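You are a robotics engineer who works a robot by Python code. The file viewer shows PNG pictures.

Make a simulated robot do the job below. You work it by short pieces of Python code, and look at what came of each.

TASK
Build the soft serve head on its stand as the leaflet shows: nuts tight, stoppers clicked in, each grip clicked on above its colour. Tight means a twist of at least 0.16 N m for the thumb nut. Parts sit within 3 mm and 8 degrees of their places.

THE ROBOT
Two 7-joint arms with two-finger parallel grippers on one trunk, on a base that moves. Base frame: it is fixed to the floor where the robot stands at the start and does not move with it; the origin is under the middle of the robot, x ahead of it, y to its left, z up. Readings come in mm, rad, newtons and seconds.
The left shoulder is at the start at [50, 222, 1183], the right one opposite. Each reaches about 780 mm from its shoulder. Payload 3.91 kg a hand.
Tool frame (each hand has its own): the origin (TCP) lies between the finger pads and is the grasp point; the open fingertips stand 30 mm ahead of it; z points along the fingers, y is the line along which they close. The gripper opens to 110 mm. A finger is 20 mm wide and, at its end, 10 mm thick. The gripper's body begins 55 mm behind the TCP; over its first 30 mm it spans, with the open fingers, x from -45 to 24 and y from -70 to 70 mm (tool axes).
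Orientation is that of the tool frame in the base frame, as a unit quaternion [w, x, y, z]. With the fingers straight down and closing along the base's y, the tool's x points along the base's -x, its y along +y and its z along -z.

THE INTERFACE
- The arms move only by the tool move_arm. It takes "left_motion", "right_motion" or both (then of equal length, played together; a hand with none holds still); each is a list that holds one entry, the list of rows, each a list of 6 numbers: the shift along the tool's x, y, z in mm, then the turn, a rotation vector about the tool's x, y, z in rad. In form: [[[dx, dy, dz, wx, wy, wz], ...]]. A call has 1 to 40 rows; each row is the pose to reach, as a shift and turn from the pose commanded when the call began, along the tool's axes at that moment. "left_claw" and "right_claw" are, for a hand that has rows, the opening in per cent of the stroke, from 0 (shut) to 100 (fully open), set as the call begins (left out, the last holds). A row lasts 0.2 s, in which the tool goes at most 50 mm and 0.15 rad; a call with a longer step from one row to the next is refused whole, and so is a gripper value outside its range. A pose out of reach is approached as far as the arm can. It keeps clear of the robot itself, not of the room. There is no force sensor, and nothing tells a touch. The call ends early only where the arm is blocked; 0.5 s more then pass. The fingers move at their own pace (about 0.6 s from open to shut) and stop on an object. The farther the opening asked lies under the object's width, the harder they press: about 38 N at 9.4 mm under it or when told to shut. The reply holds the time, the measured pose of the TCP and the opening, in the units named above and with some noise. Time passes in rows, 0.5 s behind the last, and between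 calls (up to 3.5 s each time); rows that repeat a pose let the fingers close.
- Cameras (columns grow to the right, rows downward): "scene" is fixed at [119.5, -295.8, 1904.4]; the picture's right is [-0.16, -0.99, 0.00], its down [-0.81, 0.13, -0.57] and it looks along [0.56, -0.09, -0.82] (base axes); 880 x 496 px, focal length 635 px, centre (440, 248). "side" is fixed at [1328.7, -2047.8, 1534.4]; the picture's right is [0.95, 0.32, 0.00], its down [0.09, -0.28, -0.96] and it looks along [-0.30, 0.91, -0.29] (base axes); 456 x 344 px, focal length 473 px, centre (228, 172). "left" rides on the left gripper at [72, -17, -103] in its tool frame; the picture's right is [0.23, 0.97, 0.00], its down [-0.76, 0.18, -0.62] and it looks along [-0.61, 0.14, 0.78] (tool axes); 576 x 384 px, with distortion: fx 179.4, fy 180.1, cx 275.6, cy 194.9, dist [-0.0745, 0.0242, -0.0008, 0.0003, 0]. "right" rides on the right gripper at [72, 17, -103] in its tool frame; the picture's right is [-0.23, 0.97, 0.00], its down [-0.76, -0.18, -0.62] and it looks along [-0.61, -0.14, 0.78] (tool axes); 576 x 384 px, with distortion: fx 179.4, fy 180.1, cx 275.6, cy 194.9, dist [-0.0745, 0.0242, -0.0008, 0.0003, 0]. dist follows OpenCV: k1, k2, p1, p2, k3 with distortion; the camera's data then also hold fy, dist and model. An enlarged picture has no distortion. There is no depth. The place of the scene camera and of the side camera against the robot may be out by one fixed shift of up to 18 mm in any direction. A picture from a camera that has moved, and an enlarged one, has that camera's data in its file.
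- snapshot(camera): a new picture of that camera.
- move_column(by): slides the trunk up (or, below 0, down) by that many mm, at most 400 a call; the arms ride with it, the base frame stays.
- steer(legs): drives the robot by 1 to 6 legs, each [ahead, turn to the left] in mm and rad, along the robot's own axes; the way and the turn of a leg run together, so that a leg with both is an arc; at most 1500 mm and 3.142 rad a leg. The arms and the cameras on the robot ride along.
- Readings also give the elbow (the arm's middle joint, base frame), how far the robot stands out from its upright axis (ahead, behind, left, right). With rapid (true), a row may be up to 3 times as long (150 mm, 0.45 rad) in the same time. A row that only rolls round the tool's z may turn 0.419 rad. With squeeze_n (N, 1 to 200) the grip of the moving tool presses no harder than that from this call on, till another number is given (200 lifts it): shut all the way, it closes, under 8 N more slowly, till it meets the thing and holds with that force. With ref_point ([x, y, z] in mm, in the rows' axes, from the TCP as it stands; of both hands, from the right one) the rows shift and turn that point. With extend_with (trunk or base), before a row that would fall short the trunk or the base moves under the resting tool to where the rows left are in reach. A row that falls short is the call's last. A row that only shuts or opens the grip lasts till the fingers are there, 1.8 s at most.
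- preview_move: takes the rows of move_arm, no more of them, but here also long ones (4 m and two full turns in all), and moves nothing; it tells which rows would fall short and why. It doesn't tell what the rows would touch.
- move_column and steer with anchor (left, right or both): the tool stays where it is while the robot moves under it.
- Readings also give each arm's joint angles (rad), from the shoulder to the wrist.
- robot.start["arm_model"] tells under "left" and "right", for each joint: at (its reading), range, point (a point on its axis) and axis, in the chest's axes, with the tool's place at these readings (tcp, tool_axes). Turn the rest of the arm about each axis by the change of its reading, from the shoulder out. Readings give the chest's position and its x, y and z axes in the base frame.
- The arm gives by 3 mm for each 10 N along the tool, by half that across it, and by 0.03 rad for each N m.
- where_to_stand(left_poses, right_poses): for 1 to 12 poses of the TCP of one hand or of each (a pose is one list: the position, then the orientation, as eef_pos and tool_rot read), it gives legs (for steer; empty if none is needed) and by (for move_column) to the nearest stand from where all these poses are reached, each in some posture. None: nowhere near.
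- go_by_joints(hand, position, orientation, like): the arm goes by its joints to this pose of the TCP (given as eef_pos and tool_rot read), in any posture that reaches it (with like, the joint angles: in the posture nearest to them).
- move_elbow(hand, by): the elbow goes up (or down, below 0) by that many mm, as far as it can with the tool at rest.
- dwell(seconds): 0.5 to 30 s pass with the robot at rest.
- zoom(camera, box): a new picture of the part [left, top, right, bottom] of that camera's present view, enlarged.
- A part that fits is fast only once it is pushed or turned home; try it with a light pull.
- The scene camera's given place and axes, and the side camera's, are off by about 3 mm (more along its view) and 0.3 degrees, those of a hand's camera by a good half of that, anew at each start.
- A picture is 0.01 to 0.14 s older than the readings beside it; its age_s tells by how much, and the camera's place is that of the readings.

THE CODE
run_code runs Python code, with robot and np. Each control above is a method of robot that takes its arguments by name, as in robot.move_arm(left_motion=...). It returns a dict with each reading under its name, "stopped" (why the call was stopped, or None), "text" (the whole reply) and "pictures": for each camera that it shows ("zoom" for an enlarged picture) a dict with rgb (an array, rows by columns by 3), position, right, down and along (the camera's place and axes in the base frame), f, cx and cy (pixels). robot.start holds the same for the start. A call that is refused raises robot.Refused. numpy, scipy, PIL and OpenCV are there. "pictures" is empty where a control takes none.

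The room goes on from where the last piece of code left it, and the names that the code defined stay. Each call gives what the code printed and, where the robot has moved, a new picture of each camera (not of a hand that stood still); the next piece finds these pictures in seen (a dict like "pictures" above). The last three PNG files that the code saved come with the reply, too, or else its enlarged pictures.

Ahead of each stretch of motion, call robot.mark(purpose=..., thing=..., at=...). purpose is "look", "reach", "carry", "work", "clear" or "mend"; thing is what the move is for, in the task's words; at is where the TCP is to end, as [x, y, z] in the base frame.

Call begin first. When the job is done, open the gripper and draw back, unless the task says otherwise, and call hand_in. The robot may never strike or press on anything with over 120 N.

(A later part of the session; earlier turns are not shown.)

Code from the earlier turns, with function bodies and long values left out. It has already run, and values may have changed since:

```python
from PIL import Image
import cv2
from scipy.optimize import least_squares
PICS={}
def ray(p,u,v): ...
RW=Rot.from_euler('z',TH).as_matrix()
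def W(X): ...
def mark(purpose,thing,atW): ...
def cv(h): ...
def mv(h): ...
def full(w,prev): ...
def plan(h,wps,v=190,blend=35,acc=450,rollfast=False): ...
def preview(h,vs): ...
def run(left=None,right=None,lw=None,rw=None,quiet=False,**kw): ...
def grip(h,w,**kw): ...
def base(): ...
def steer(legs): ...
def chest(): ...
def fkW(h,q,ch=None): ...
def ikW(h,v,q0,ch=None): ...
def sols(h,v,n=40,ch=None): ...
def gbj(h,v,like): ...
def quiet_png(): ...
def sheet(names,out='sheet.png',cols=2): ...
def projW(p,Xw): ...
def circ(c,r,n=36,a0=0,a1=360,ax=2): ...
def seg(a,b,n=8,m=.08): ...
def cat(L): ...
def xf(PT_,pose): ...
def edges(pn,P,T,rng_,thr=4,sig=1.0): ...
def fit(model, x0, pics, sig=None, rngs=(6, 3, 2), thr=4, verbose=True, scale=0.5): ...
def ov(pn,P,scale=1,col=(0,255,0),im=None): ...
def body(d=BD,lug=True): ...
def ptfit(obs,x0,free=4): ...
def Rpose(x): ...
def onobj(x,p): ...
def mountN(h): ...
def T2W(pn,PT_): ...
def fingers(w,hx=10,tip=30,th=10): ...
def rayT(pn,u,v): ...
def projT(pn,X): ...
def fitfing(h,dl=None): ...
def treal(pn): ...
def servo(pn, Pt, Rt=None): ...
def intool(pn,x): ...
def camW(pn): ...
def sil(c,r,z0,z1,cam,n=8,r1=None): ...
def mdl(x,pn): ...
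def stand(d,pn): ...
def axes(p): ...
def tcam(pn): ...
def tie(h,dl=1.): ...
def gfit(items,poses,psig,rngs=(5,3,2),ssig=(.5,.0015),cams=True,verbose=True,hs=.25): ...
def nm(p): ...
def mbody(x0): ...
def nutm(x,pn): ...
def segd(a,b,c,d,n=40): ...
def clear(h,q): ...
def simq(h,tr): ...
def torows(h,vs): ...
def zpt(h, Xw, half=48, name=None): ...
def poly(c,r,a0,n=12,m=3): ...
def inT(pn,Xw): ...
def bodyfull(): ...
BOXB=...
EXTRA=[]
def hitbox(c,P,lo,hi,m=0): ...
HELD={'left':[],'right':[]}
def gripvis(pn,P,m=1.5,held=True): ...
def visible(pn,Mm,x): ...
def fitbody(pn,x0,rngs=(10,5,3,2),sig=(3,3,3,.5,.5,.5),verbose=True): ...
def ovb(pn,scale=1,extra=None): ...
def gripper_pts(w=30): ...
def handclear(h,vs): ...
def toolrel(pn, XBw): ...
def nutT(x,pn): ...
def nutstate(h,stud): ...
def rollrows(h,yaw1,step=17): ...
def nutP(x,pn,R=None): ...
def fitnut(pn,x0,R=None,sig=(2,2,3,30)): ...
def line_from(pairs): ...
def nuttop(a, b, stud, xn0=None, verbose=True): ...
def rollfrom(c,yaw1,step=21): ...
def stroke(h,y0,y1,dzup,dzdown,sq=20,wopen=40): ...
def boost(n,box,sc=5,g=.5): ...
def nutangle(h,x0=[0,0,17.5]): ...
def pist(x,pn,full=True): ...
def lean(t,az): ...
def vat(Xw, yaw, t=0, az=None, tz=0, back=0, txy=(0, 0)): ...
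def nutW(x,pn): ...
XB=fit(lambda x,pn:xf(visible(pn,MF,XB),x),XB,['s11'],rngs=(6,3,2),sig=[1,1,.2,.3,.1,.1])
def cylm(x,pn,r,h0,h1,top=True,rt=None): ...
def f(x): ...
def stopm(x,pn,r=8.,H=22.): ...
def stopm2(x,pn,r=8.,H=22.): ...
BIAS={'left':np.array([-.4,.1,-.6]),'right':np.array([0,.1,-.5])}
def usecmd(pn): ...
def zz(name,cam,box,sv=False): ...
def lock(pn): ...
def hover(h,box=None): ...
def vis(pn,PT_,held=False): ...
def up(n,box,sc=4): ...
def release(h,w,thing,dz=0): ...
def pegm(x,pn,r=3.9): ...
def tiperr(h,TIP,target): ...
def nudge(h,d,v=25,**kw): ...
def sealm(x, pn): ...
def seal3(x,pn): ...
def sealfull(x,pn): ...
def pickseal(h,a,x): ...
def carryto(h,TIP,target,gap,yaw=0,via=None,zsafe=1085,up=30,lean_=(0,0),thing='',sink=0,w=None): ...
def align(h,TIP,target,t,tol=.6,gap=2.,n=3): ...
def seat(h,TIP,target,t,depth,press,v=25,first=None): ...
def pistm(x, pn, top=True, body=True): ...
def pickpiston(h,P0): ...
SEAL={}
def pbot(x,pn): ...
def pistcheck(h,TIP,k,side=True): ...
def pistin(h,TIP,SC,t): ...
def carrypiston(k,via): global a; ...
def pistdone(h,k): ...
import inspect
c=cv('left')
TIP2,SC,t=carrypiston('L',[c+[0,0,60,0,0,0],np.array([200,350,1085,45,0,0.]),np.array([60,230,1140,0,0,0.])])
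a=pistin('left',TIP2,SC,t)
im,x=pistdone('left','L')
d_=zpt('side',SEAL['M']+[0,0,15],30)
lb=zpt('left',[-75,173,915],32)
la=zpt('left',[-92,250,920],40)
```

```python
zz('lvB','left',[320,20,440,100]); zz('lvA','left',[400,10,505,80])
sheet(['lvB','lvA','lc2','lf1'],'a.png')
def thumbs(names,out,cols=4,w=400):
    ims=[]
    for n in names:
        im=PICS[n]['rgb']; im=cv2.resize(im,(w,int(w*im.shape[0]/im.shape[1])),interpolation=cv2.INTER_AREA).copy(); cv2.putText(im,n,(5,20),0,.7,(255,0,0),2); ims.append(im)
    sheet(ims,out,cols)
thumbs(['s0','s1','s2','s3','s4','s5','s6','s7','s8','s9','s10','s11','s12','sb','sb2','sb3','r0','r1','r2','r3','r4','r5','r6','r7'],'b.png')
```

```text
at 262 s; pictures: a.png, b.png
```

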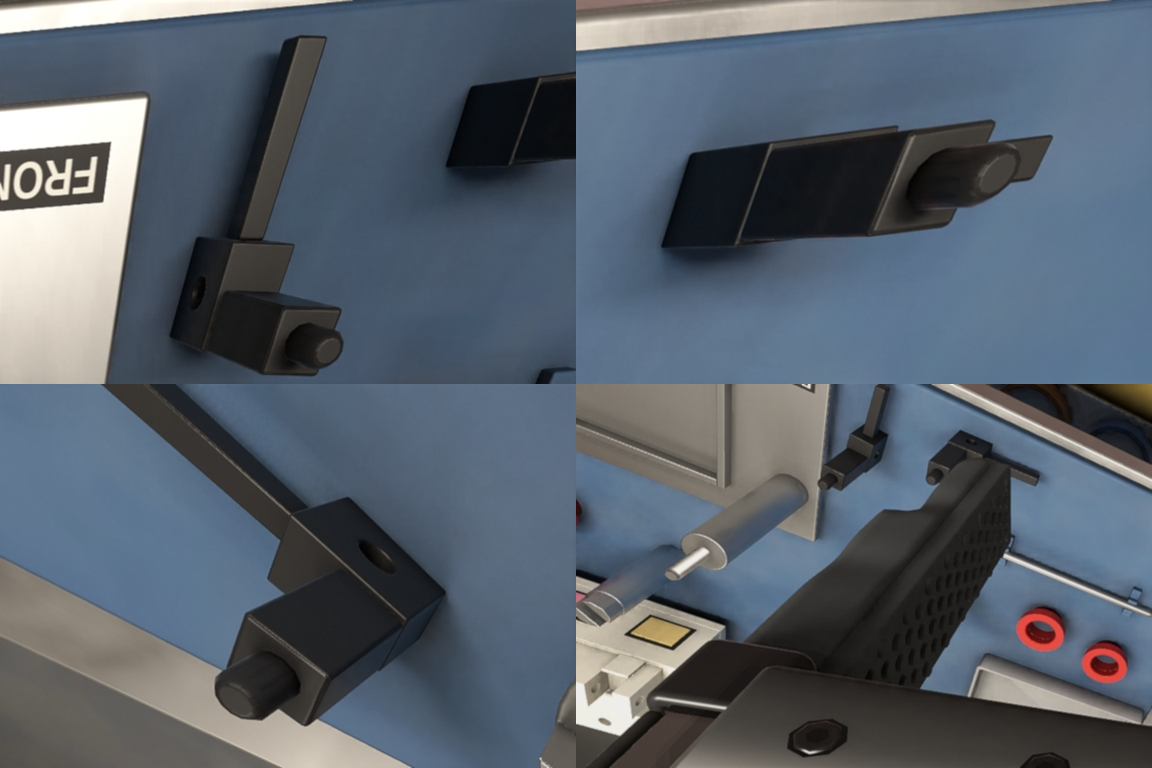

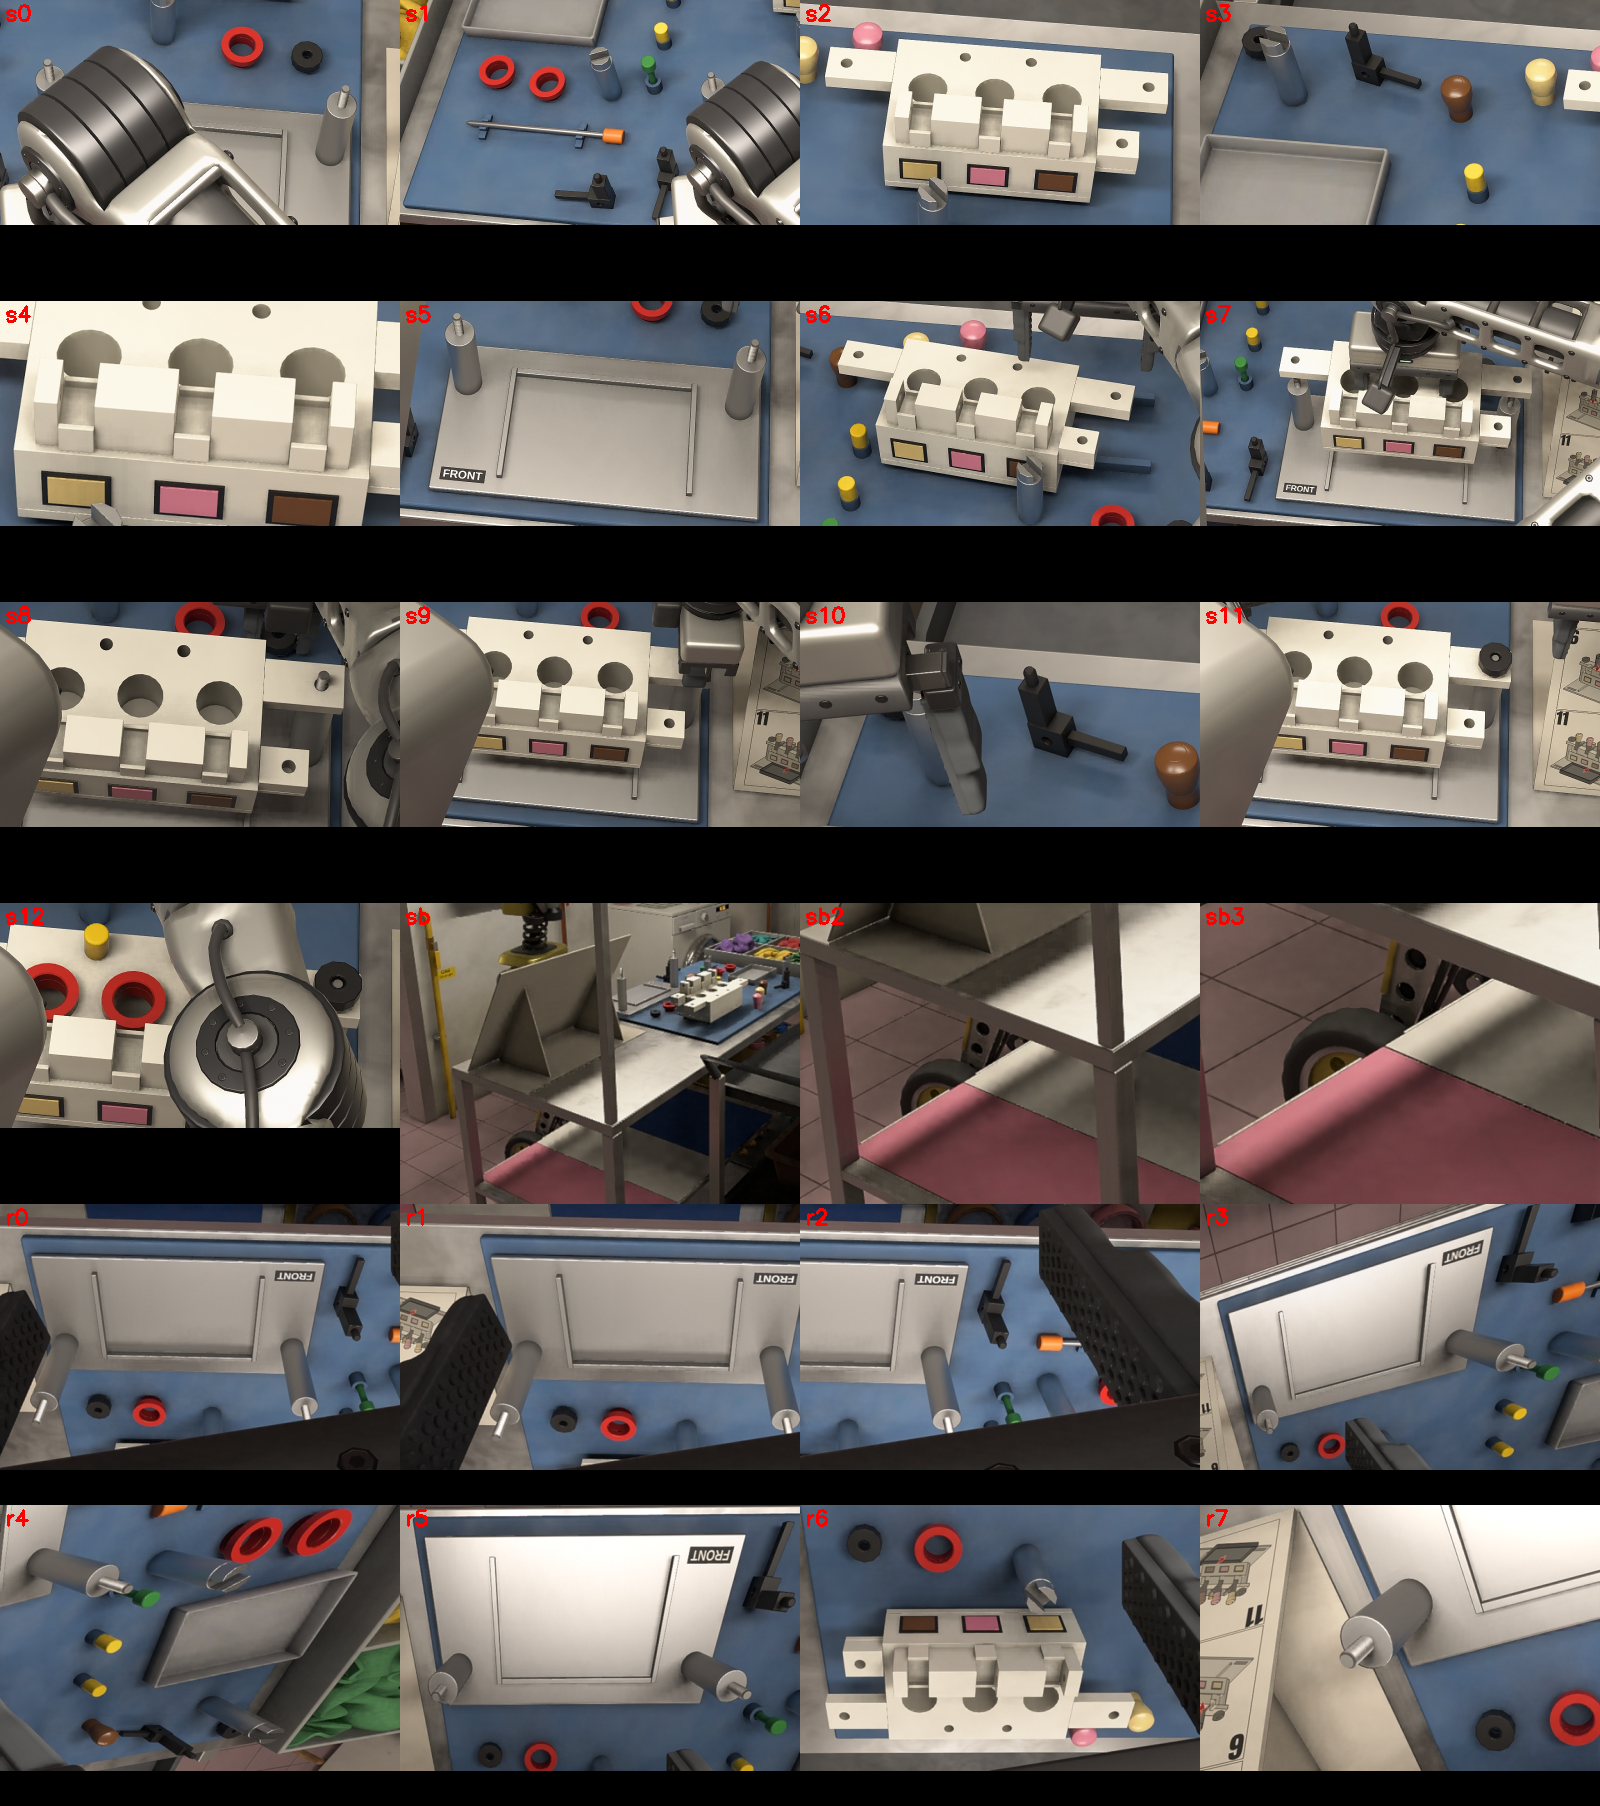

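```python
thumbs(['l0','l1','l2','l3','l4','l5','l6','l7','g1','g2','g3','lc0','lc1','lb2','lb3','rb','rb2','rb3','rod1','tray1','pB1','n1','n2','hip'],'b.png')
zz('q1','scene',[555,300,705,400]); zz('q2','scene',[700,290,850,420])
zz('q3','left',[0,90,120,260])
sheet(['q1','q2','q3'],'a.png')
import os; print([f for f in os.listdir('.') ][:100])
```

```text
['l1.png', 'r3.png', 's5.png', 'now.json', '.link', 's0.png', 'lb3.png', 'r1.png', 'g3.png', 's6.png', 'leaf.png', 'l2.png', '.new', 'sd1.png', 'a.png', 'l3.png', 's4.png', 'sb3.png', 'lb2.png', '.mark', 'rf1.png', 'c.png', 'sheet.png', '.shown', 'n1.png', 'sd3.png', 's1.png', 'l0.png', 'lf1.png', 'n2.png', 'rb2.png', 'hip.png', 'sh.png', 'sd2.png', 'printed.txt', 'l4.png', 'r4.png', 'rf2.png', 'rb3.png', 'r2.png', 'pics', 'g2.png', 'g1.png', 'r0.png', 'sg.png', 'rb.png', 'sb2.png', 'sf.png', 'sb.png', 'b.png']
at 262 s; pictures: b.png, a.png
```

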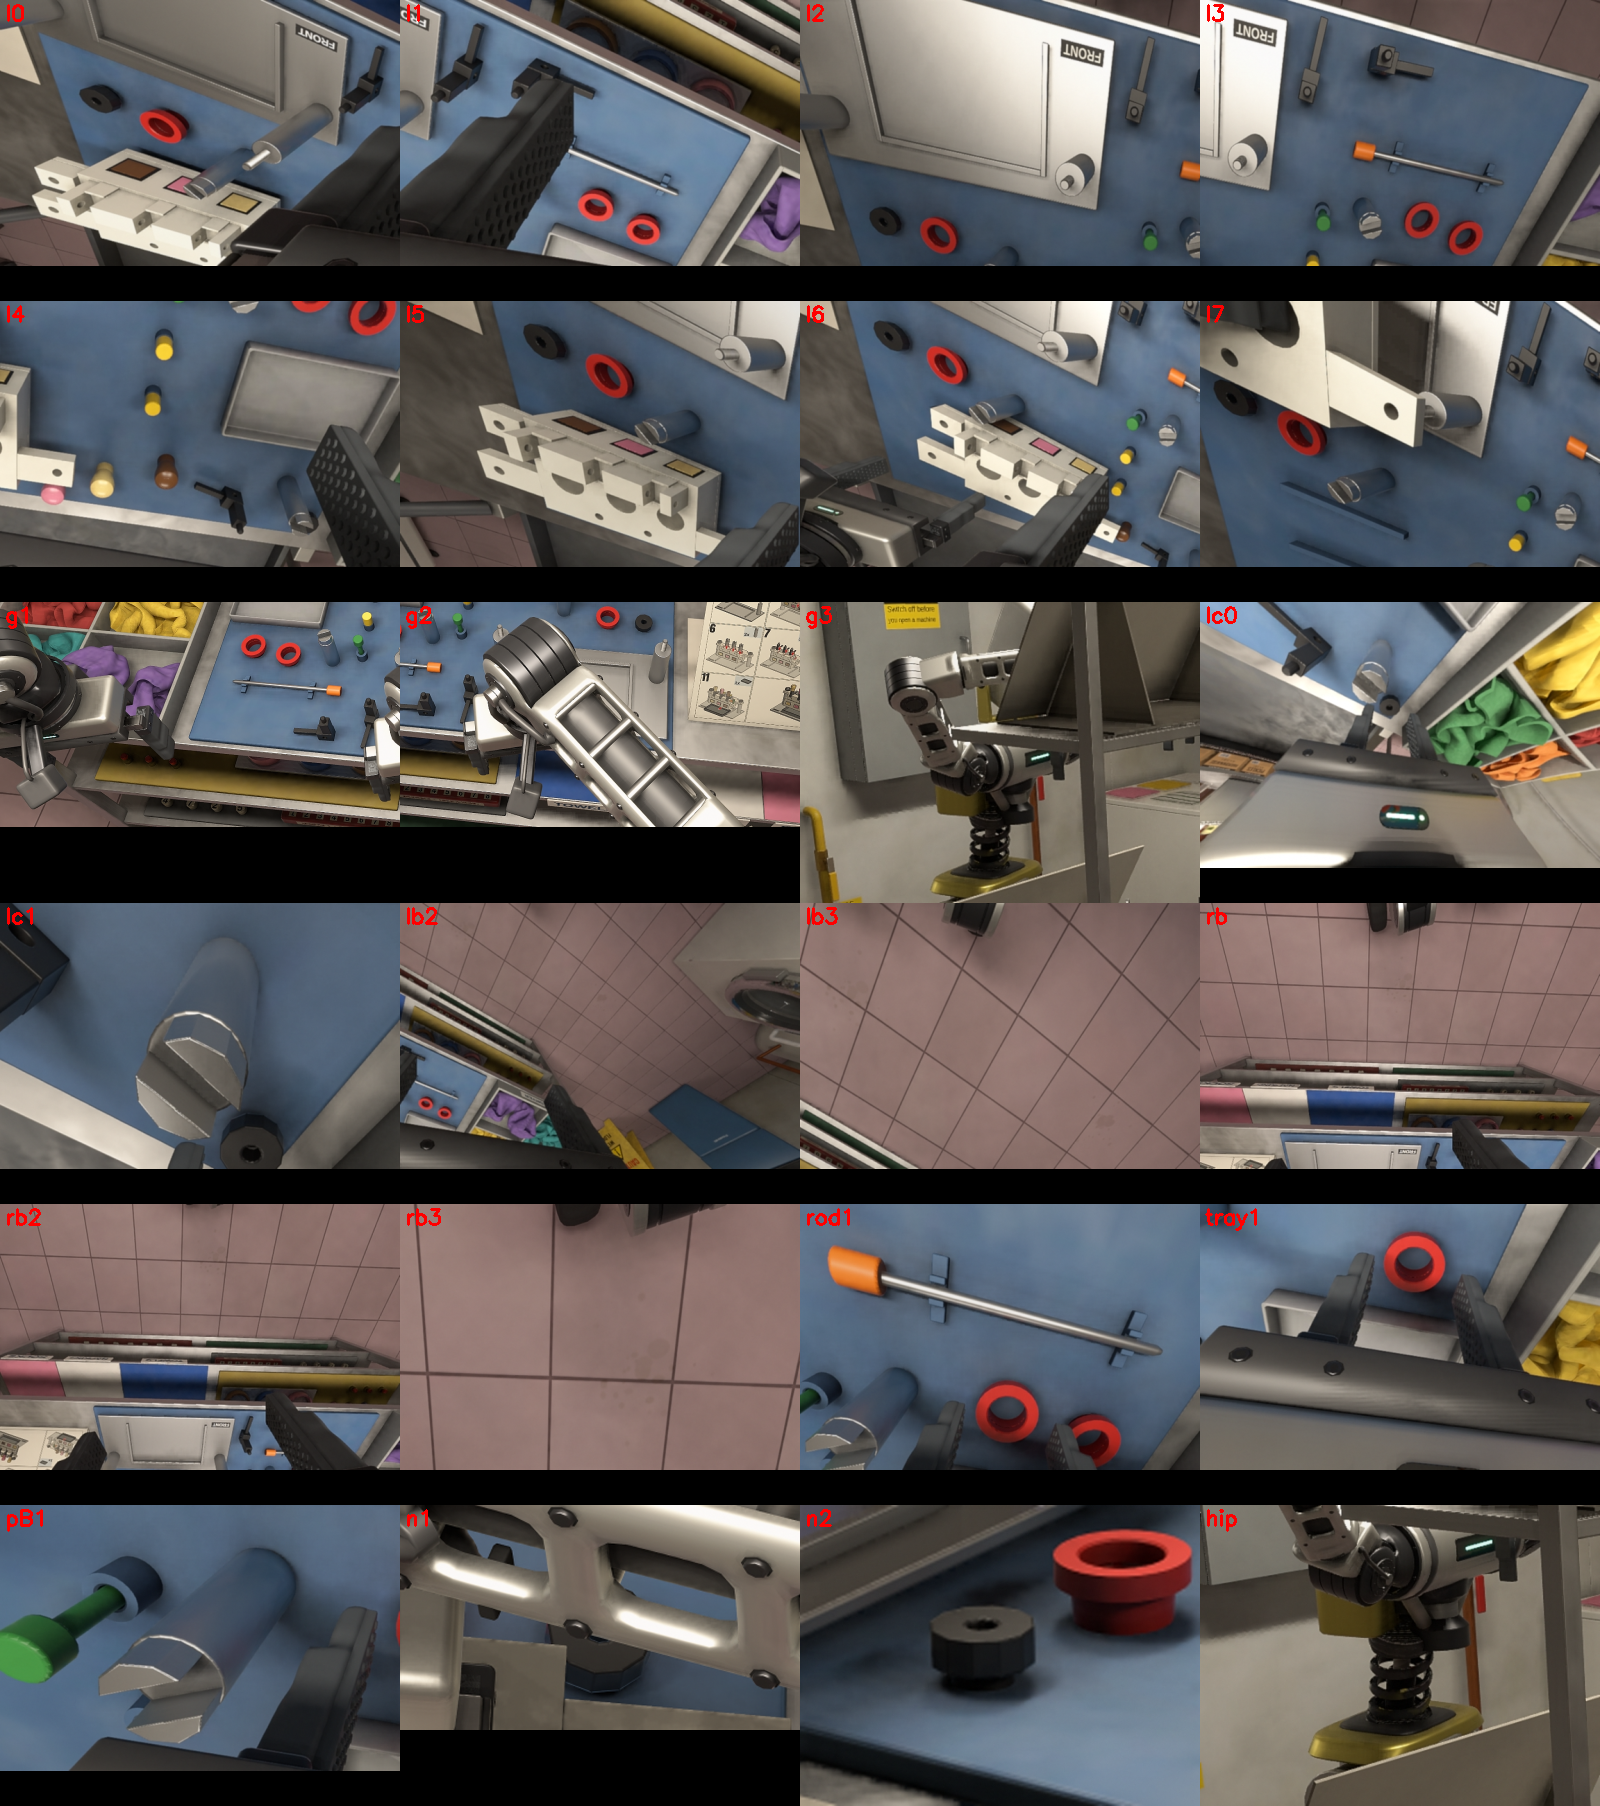

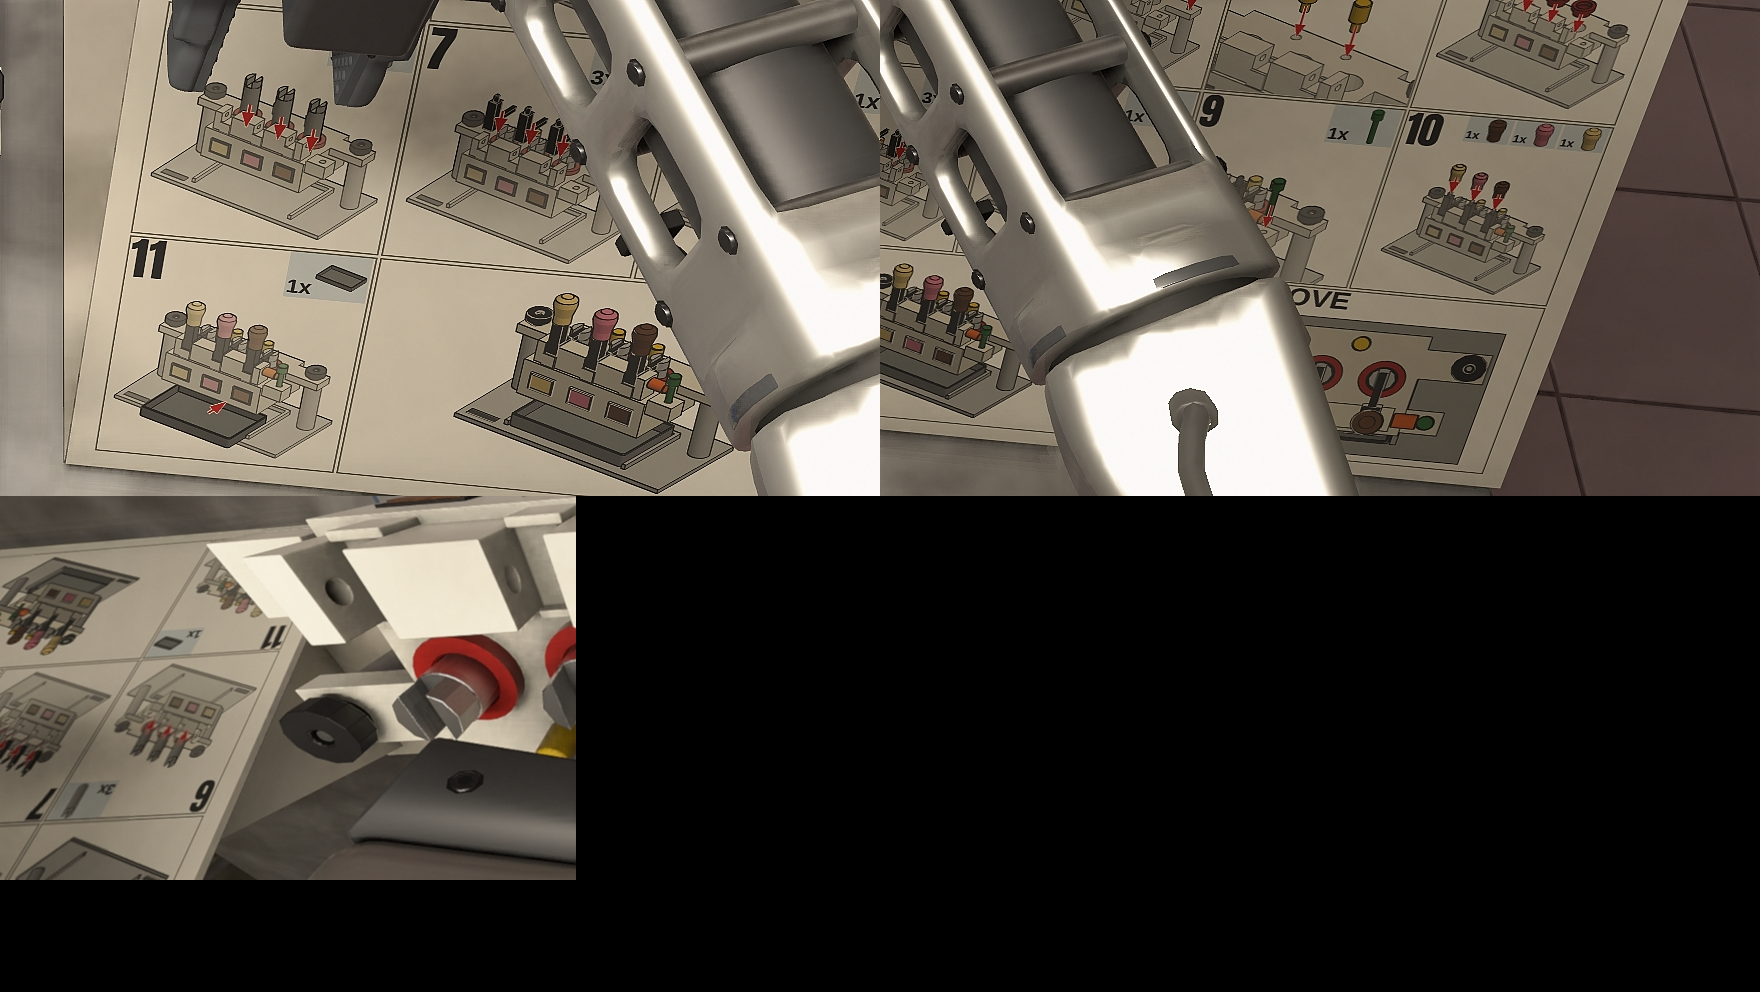

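View /tmp/leaf.png

```text
The path /tmp/leaf.png does not exist. Please provide a valid path.
```

```python
print(os.getcwd()); im=Image.open('leaf.png'); print(im.size); im.save('a.png')
```

```text
/workdir/runs/start0
(880, 496)
at 262 s; pictures: a.png
```

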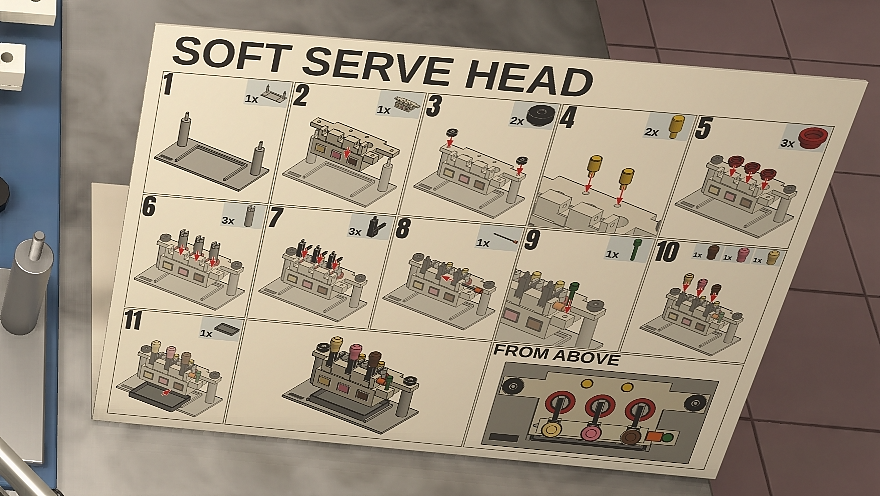

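```python
np.set_printoptions(precision=2,suppress=True,linewidth=160)
for n in ['lvB','lc2','lvA']: Image.fromarray(boost(n,[0,0,576,384],2,.6)).save({'lvB':'a.png','lc2':'b.png','lvA':'c.png'}[n])
print(PICS['lvB'].get('shot'),PICS['l_134'].get('shot'),camW('lvB'),camW('lc2'))
```

```text
('left', (np.float64(523.4), np.float64(-300.0), np.float64(1155.6))) ('left', (np.float64(523.4), np.float64(-300.0), np.float64(1155.6))) [ -94.42   60.85 1155.44] [ 213.28  385.98 1050.57]
at 262 s; pictures: a.png, b.png, c.png
```

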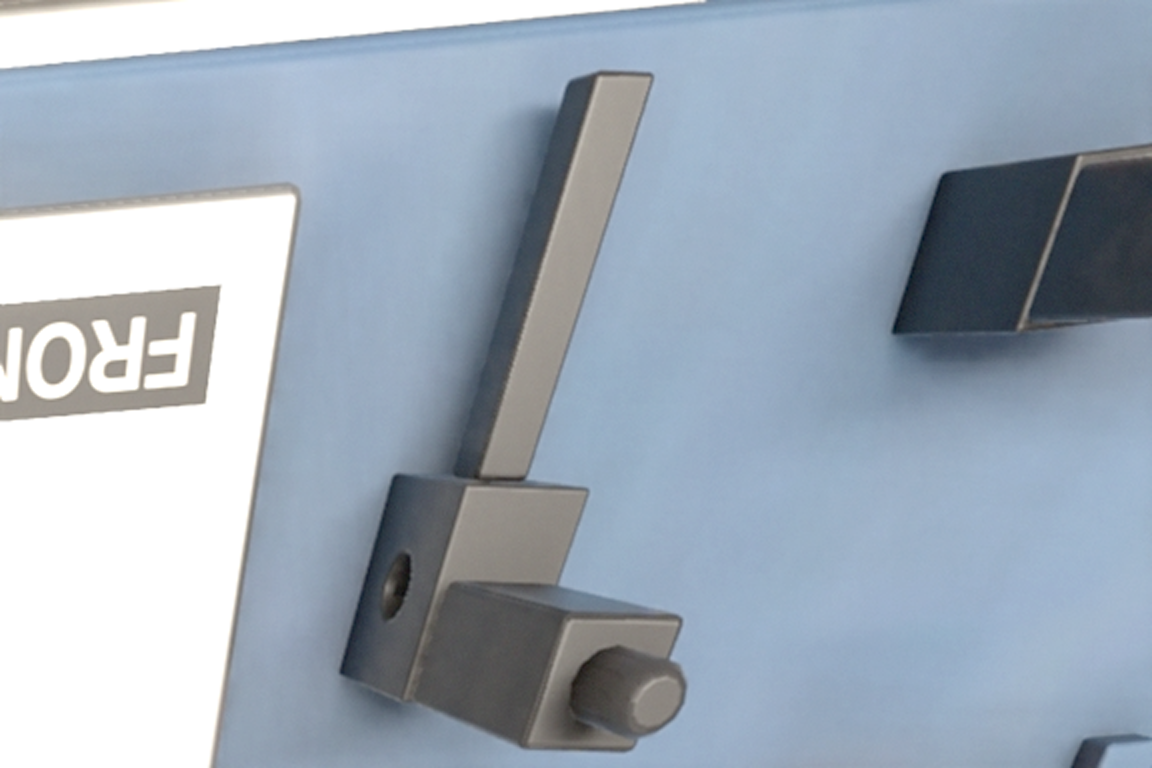

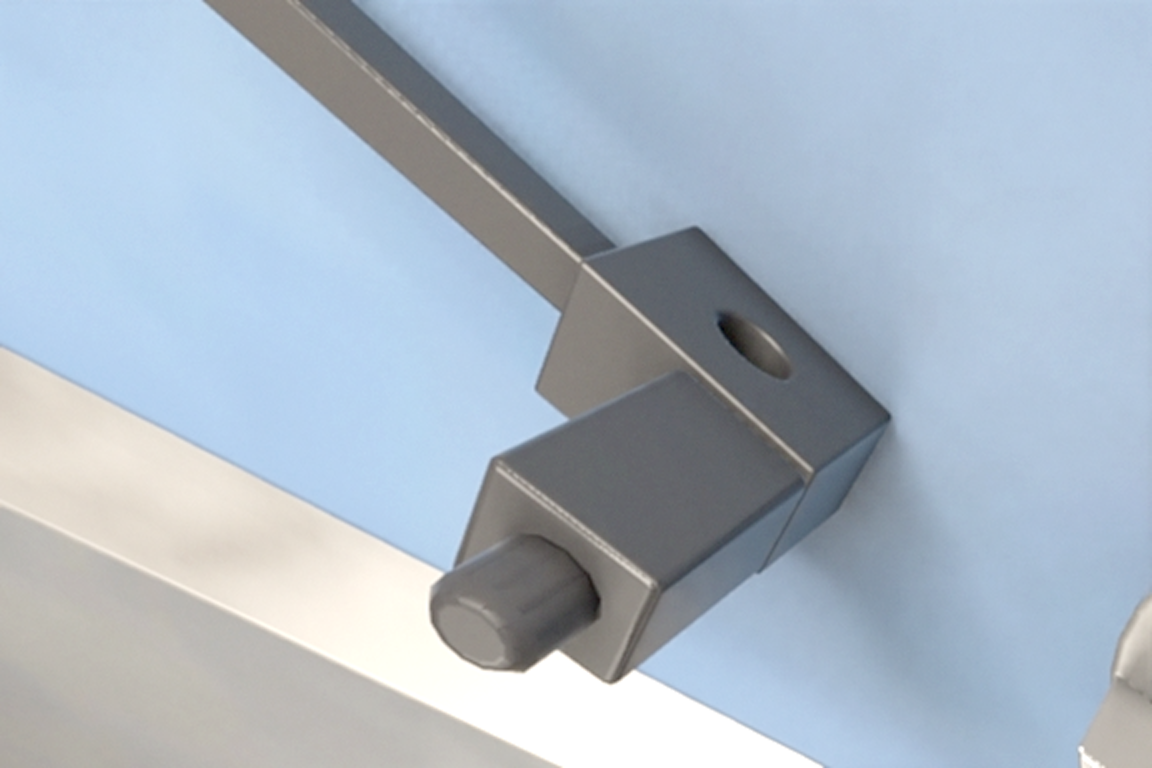

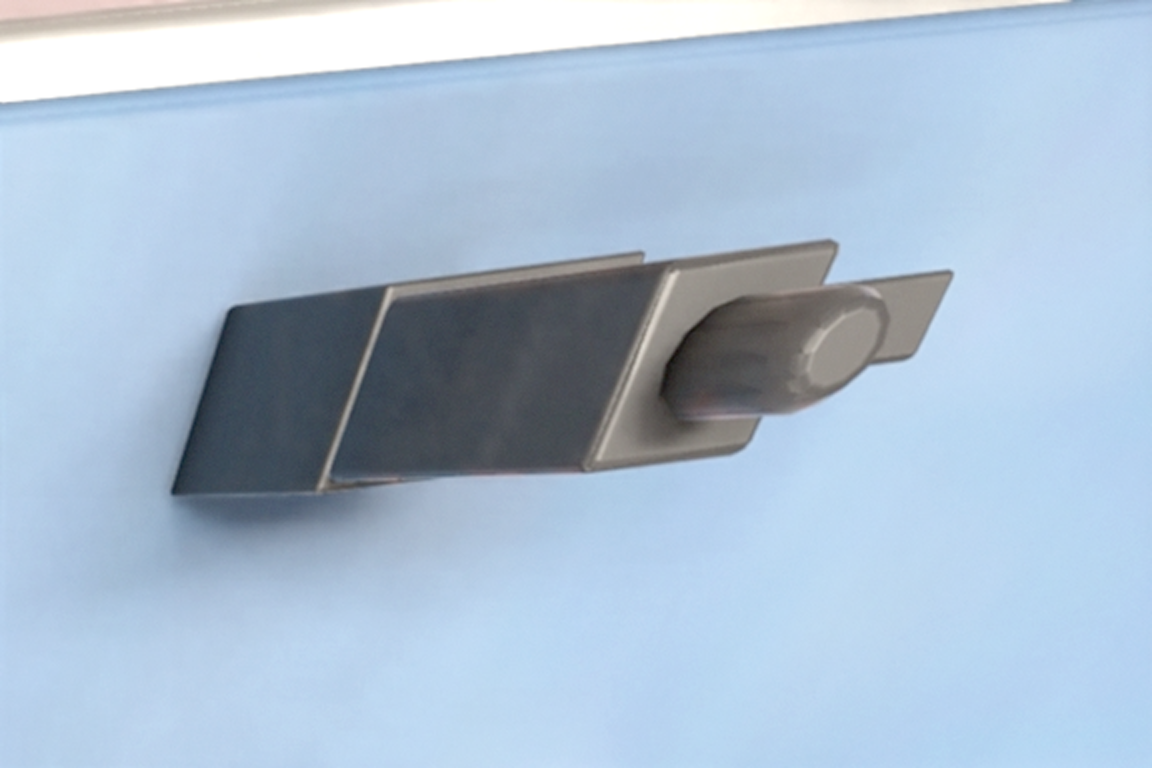

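```python
names=['L','w','H','xu0','xu1','wu','Hu','xp','Hp','xa','wa','za0','za1','xh','zh']
p0=dict(L=13,w=8,H=22,xu0=-13,xu1=1,wu=7,Hu=52,xp=-6,Hp=65,xa=58,wa=3.5,za0=8,za1=16,xh=0,zh=11)
OBS={'lvB':[('L,w,0',393,475),('-L,w,0',341,674),('L,w,H',467,483),('L,-w,H',588,489),('-L,w,H',408,702),('xu1,wu,H',451,582),('xu1,wu,Hu',567,616),('xu1,-wu,Hu',683,617),('xu0,wu,Hu',523,748),('xu0,-wu,Hu',631,752),('xp,0,Hp',657,703),('xa,wa,za1',598,72),('xa,-wa,za1',654,73),('xa,wa,za0',569,81),('xh,w,zh',397,586)],
'lc2':[('L,-w,0',695,226),('-L,-w,0',892,417),('L,-w,H',582,262),('-L,-w,H',813,472),('L,w,H',534,389),('-L,w,H',760,575),('xu1,-wu,Hu',495,459),('xu0,-wu,Hu',660,587),('xu0,wu,Hu',614,686),('xu1,-wu,H',680,370),('xp,0,Hp',469,634),('xh,-w,zh',754,346)],
'lvA':[('-L,w,0',231,307),('-L,-w,0',171,494),('-L,w,H',388,286),('-L,-w,H',322,492),('L,w,H',644,251),('xu0,wu,Hu',672,262),('xu0,-wu,Hu',587,472),('xu1,wu,Hu',839,239),('xu1,-wu,Hu',744,455),('xp,0,Hp',845,347),('xa,wa,za1',954,270),('xa,-wa,za1',912,361)]}
poses={'lvB':[-62,173,180],'lc2':[288,330,-100],'lvA':[-92,240,90]}
def res(z):
    d=dict(zip(names,z)); r=[]
    for i,(pn,ob) in enumerate(OBS.items()):
        ps=z[len(names)+3*i:][:3]
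        P=np.array([eval(e,{},d) for e,_,_ in ob],float); P=xf((P,P),[ps[0],ps[1],890.7,ps[2]])[0]
        r.append((projW(pn,P)-np.array([[u/2,v/2] for _,u,v in ob])).ravel())
    return np.concatenate(r)
s=least_squares(res,np.r_[[p0[n] for n in names],np.ravel(list(poses.values()))],loss='soft_l1')
print(dict(zip(names,np.round(s.x,2)))); print(s.x[len(names):].reshape(3,3)); print(np.abs(s.fun).max(),np.std(s.fun))
Image.fromarray(boost('lh1',[0,0,576,384],2,1.6)).save('a.png');Image.fromarray(up('lh2',[0,0,576,384],2)).save('b.png');Image.fromarray(up('lh1',[0,0,576,384],2)).save('a.png')
```

```text
{'L': np.float64(11.78), 'w': np.float64(7.7), 'H': np.float64(23.28), 'xu0': np.float64(-11.52), 'xu1': np.float64(1.68), 'wu': np.float64(6.67), 'Hu': np.float64(55.9), 'xp': np.float64(-4.74), 'Hp': np.float64(68.38), 'xa': np.float64(49.82), 'wa': np.float64(3.32), 'za0': np.float64(8.29), 'za1': np.float64(14.99), 'xh': np.float64(0.14), 'zh': np.float64(11.27)}
[[ -61.9   173.74  174.76]
 [ 287.11  330.72 -104.88]
 [ -93.55  239.8    91.93]]
2.589617148309003 0.8808729837010709
at 262 s; pictures: b.png, a.png
```

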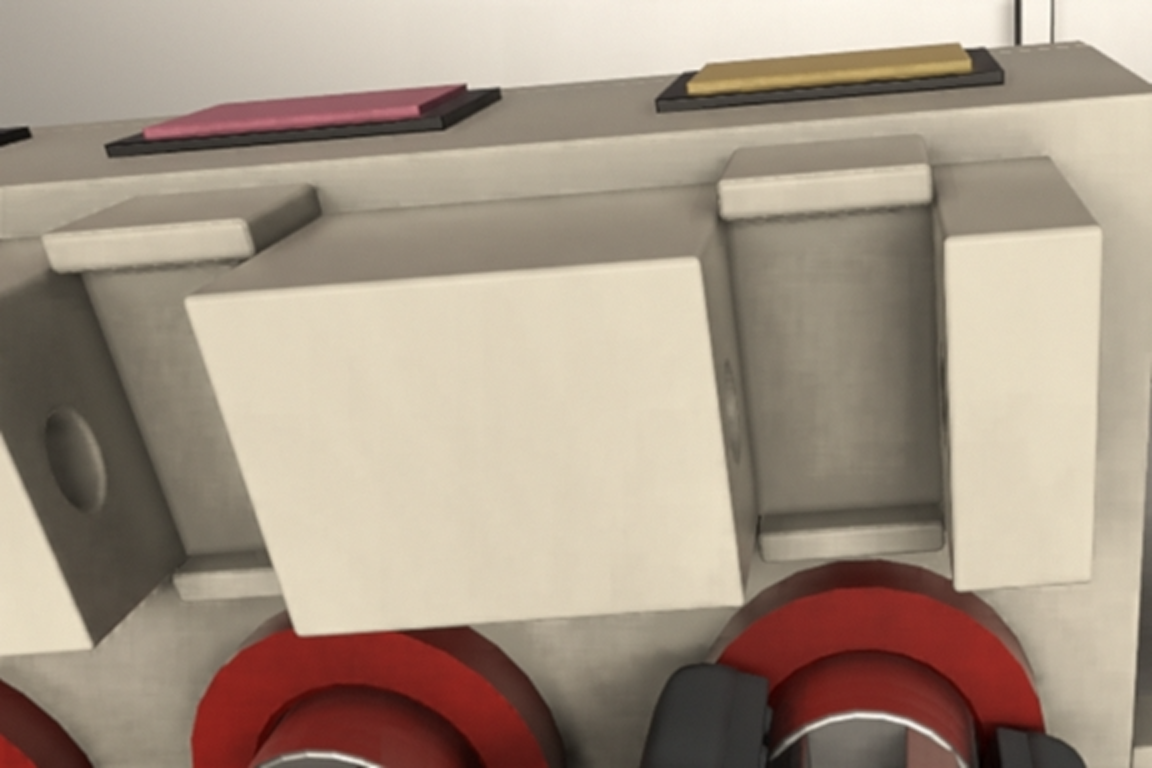

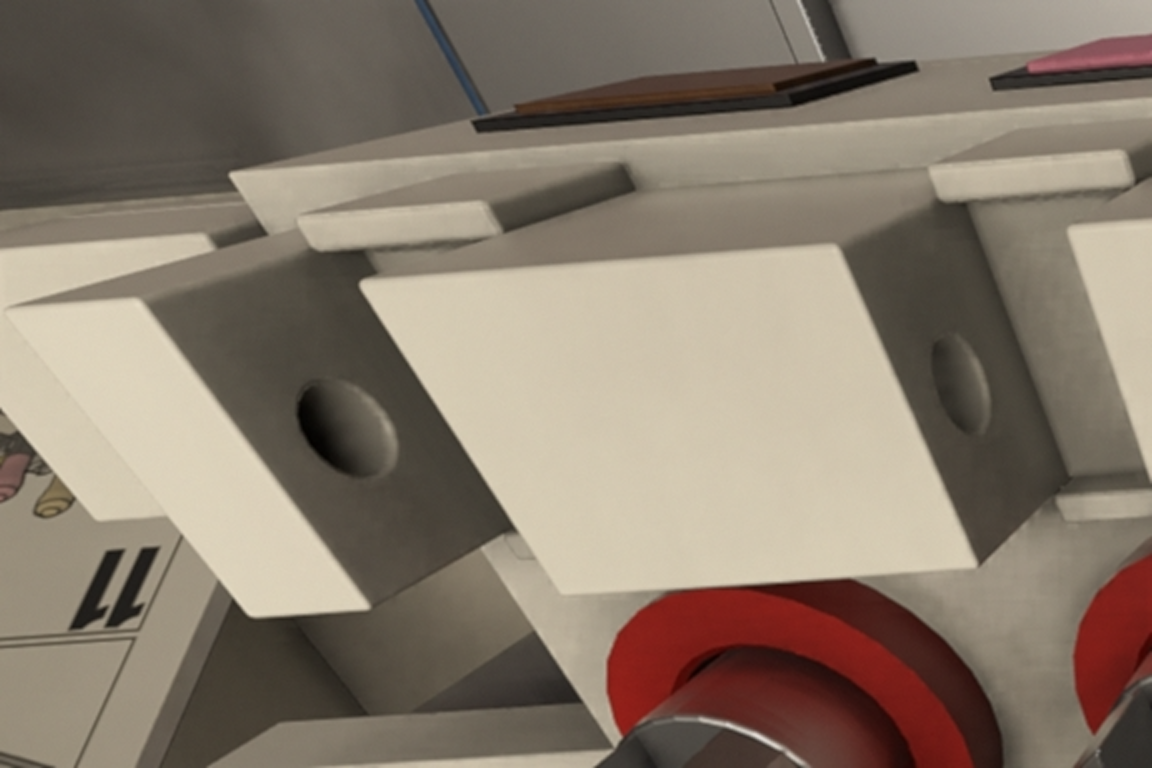

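```python
RH=Rpose(XB)
def toH(X): return (np.array(X)-XB[:3])@RH
def onH(pn,u,v,ax,val):
    c,d=ray(pn,u,v); c=toH(W(c)); d=d@RW@RH; return c+d*(val-c[ax])/d[ax]
print('hole',onH('lh1',347/2,428/2,1,-63.7),onH('lh1',961/2,384/2,1,-8.7),onH('lh2',76/2,460/2,1,-8.7))
print('hole rim',[onH('lh1',u/2,v/2,1,-63.7) for u,v in[(325,378),(372,478),(297,410),(398,445)]])
print('lug top',[onH('lh2',u/2,v/2,2,35) for u,v in[(186,298),(699,258),(743,603),(298,636),(944,237),(1101,226),(1091,580),(955,590)]])
print('mid pocket floor edge on y=-8.7',[onH('lh2',u/2,v/2,1,-8.7) for u,v in[(82,273),(186,557),(93,648)]])
print('mid front wall top, y=-8',[onH('lh2',u/2,v/2,1,-8) for u,v in[(43,236),(54,272)]],'y=8',[onH('lh2',u/2,v/2,1,8) for u,v in[(243,219),(254,256),(311,184),(320,214)]])
print('mid back wall top y=-8',[onH('lh2',u/2,v/2,1,-8) for u,v in[(173,575),(181,600)]])
a=nm('r'); zz(a,'right',[0,0,576,384]); r_=zpt('right',onobj(XB,[-63,-40,20]),45); s_=zpt('scene',onobj(XB,[-63,-40,20]),45); d_=zpt('side',onobj(XB,[-63,-40,20]),22)
sheet([a,r_,s_,d_],'a.png')
```

```text
hole [-63.16 -63.7   26.36] [-63.09  -8.7   26.39] [-63.04  -8.7   26.29]
hole rim [array([-67.07, -63.7 ,  25.27]), array([-59.04, -63.7 ,  27.22]), array([-65.7 , -63.7 ,  29.42]), array([-60.47, -63.7 ,  22.92])]
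lug top [array([-75.88,   8.93,  35.  ]), array([-75.89,  46.25,  35.  ]), array([-50.41,  46.21,  35.  ]), array([-50.15,   8.71,  35.  ]), array([-76.02,  63.69,  35.  ]), array([-75.94,  74.73,  35.  ]), array([-50.37,  74.81,  35.  ]), array([-50.3,  63.7,  35. ])]
mid pocket floor edge on y=-8.7 [array([-74.73,  -8.7 ,  13.9 ]), array([-50.41,  -8.7 ,  14.51]), array([-50.39,  -8.7 ,  35.19])]
mid front wall top, y=-8 [array([-78.36,  -8.  ,  19.17]), array([-75.84,  -8.  ,  19.62])] y=8 [array([-78.29,   8.  ,  18.06]), array([-75.63,   8.  ,  18.13]), array([-78.27,   8.  ,   0.3 ]), array([-75.85,   8.  ,   0.11])]
mid back wall top y=-8 [array([-50.51,  -8.  ,  19.42]), array([-48.22,  -8.  ,  19.72])]
at 262 s; pictures: a.png
```

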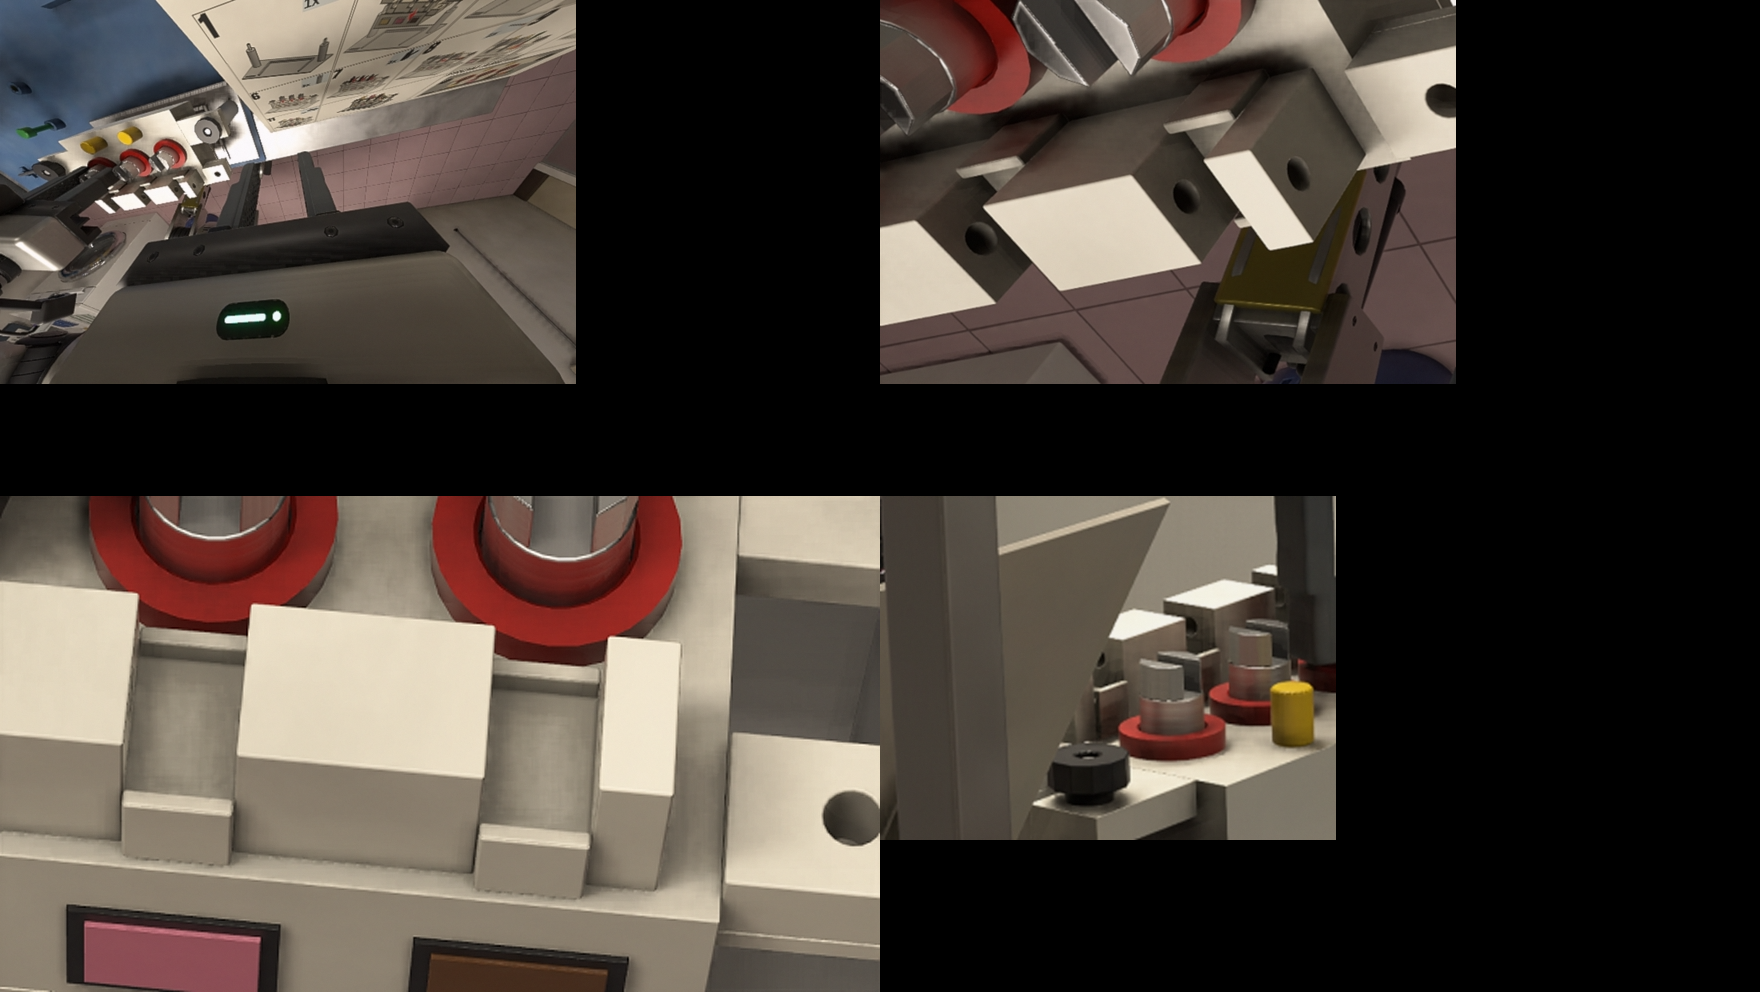

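```python
LV=dict(L=11.9,w=7.85,H=23.6,xu0=-11.7,xu1=1.8,wu=6.8,Hu=56.5,xp=-4.9,Hp=69,xa=50.4,wa=3.4,za0=8.4,za1=15.2,rp=4.0)
def boxedges(lo,hi,cam,dens=2.2):
    lo=np.array(lo,float);hi=np.array(hi,float);E=[]
    for ax in range(3):
        o=[i for i in range(3) if i!=ax]
        for s0 in(0,1):
            for s1 in(0,1):
                f0=(cam[o[0]]>hi[o[0]]) if s0 else (cam[o[0]]<lo[o[0]]); f1=(cam[o[1]]>hi[o[1]]) if s1 else (cam[o[1]]<lo[o[1]])
                if not(f0 or f1): continue
                a=lo.copy(); a[o[0]]=(lo,hi)[s0][o[0]]; a[o[1]]=(lo,hi)[s1][o[1]]; b=a.copy(); b[ax]=hi[ax]
                E.append(seg(a,b,max(3,int((hi[ax]-lo[ax])/dens)),.15))
    return cat(E)
def levboxes(d=LV): return [([-d['L'],-d['w'],0],[d['L'],d['w'],d['H']]),([d['xu0'],-d['wu'],d['H']],[d['xu1'],d['wu'],d['Hu']]),([d['L'],-d['wa'],d['za0']],[d['xa'],d['wa'],d['za1']]),([d['xp']-3.6,-3.6,d['Hu']],[d['xp']+3.6,3.6,d['Hp']])]
def levpts(pn,x,head=False,d=LV):
    x=np.r_[x,0,0][:6]; R=Rpose(x); c=(camW(pn)-x[:3])@R; bx=levboxes(d); E=[]
    for i in range(3):
        P,T=boxedges(*bx[i],c)
        if i==1: k=P[:,2]>d['H']+.5; P,T=P[k],T[k]
        if i==2: k=P[:,0]>d['L']+.5; P,T=P[k],T[k]
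        ok=np.ones(len(P),bool)
        for j in range(4):
            if j!=i: ok&=~hitbox(c,P,*bx[j],-.05 if (i,j) in((1,0),(2,0)) else .4)
        E.append((P[ok],T[ok]))
    P,T=cat(E); Pw=xf((P,T),x)[0]; ok=gripvis(pn,Pw,held=False)
    if head:
        ch=toH(camW(pn)); Ph=toH(Pw)
        for lo,hi in BOXB+EXTRA: ok&=~hitbox(ch,Ph,lo,hi,.3)
    return P[ok],T[ok]
def fitlev(pns,x0,sig=(3,3,1,4,.05,.05),rngs=(12,7,4,2),head=False):
    x0=np.r_[x0,0,0][:6]; M={pn:levpts(pn,x0,head) for pn in pns}
    x=fit(lambda x,pn:xf(M[pn],x),x0,pns,sig=sig,rngs=rngs)
    return x,[ov(pn,xf(M[pn],x)[0]) for pn in pns]
release('left',36,'piston'); HELD['left']=[]; EXTRA.append(([-32,43,0],[-8,67,34]))
XL=np.array([-61.9,173.7,890.7,174.8,0,0])
def levgrasp(XL,yaw,t=0,az=0,back=0):
    return vat(onobj(XL,[-5,0,44]),yaw,t,az,tz=19,back=back)
vh=levgrasp(XL,XL[3]-180,8,XL[3]-180,back=30); vh[:3]-=BIAS['left']
mark('reach','lever',levgrasp(XL,XL[3]-180,8,XL[3]-180)[:3])
c=cv('left'); tr=plan('left',[c+[0,0,45,0,0,0],np.r_[vh[0]-6,vh[1],1085,vh[3:]],vh],blend=[15,35,0],v=[120,200,150])
preview('left',tr); run(left=tr)
a=zpt('left',onobj(XL,[10,0,25]),70); x,ims=fitlev([a],XL)
x2,ims2=fitlev([a,'lvB'],x,sig=(3,3,3,4,.05,.05),rngs=(6,3,2))
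sheet(ims+ims2)
```

```text
preview left every row is in reach
left W [-64.42 174.18 981.1 ] err [-1.9   0.82 -1.32] rot err(deg) [-0.13  0.19  0.18] w 35.7 q [ 2.    0.69 -2.06  2.33 -1.62  1.23 -1.29] elb [ -27.  436. 1273.] chest z 1182.8 t 264.9
fit [-61.78 172.96 890.62 173.95  -0.01  -0.02] | l_143 138/188 med 0.40
fit [-62.01 172.92 892.32 174.27  -0.09   0.46] | l_143 120/188 med 0.44; lvB 128/180 med 0.34
at 265 s; pictures: scene, left, side, sheet.png
```

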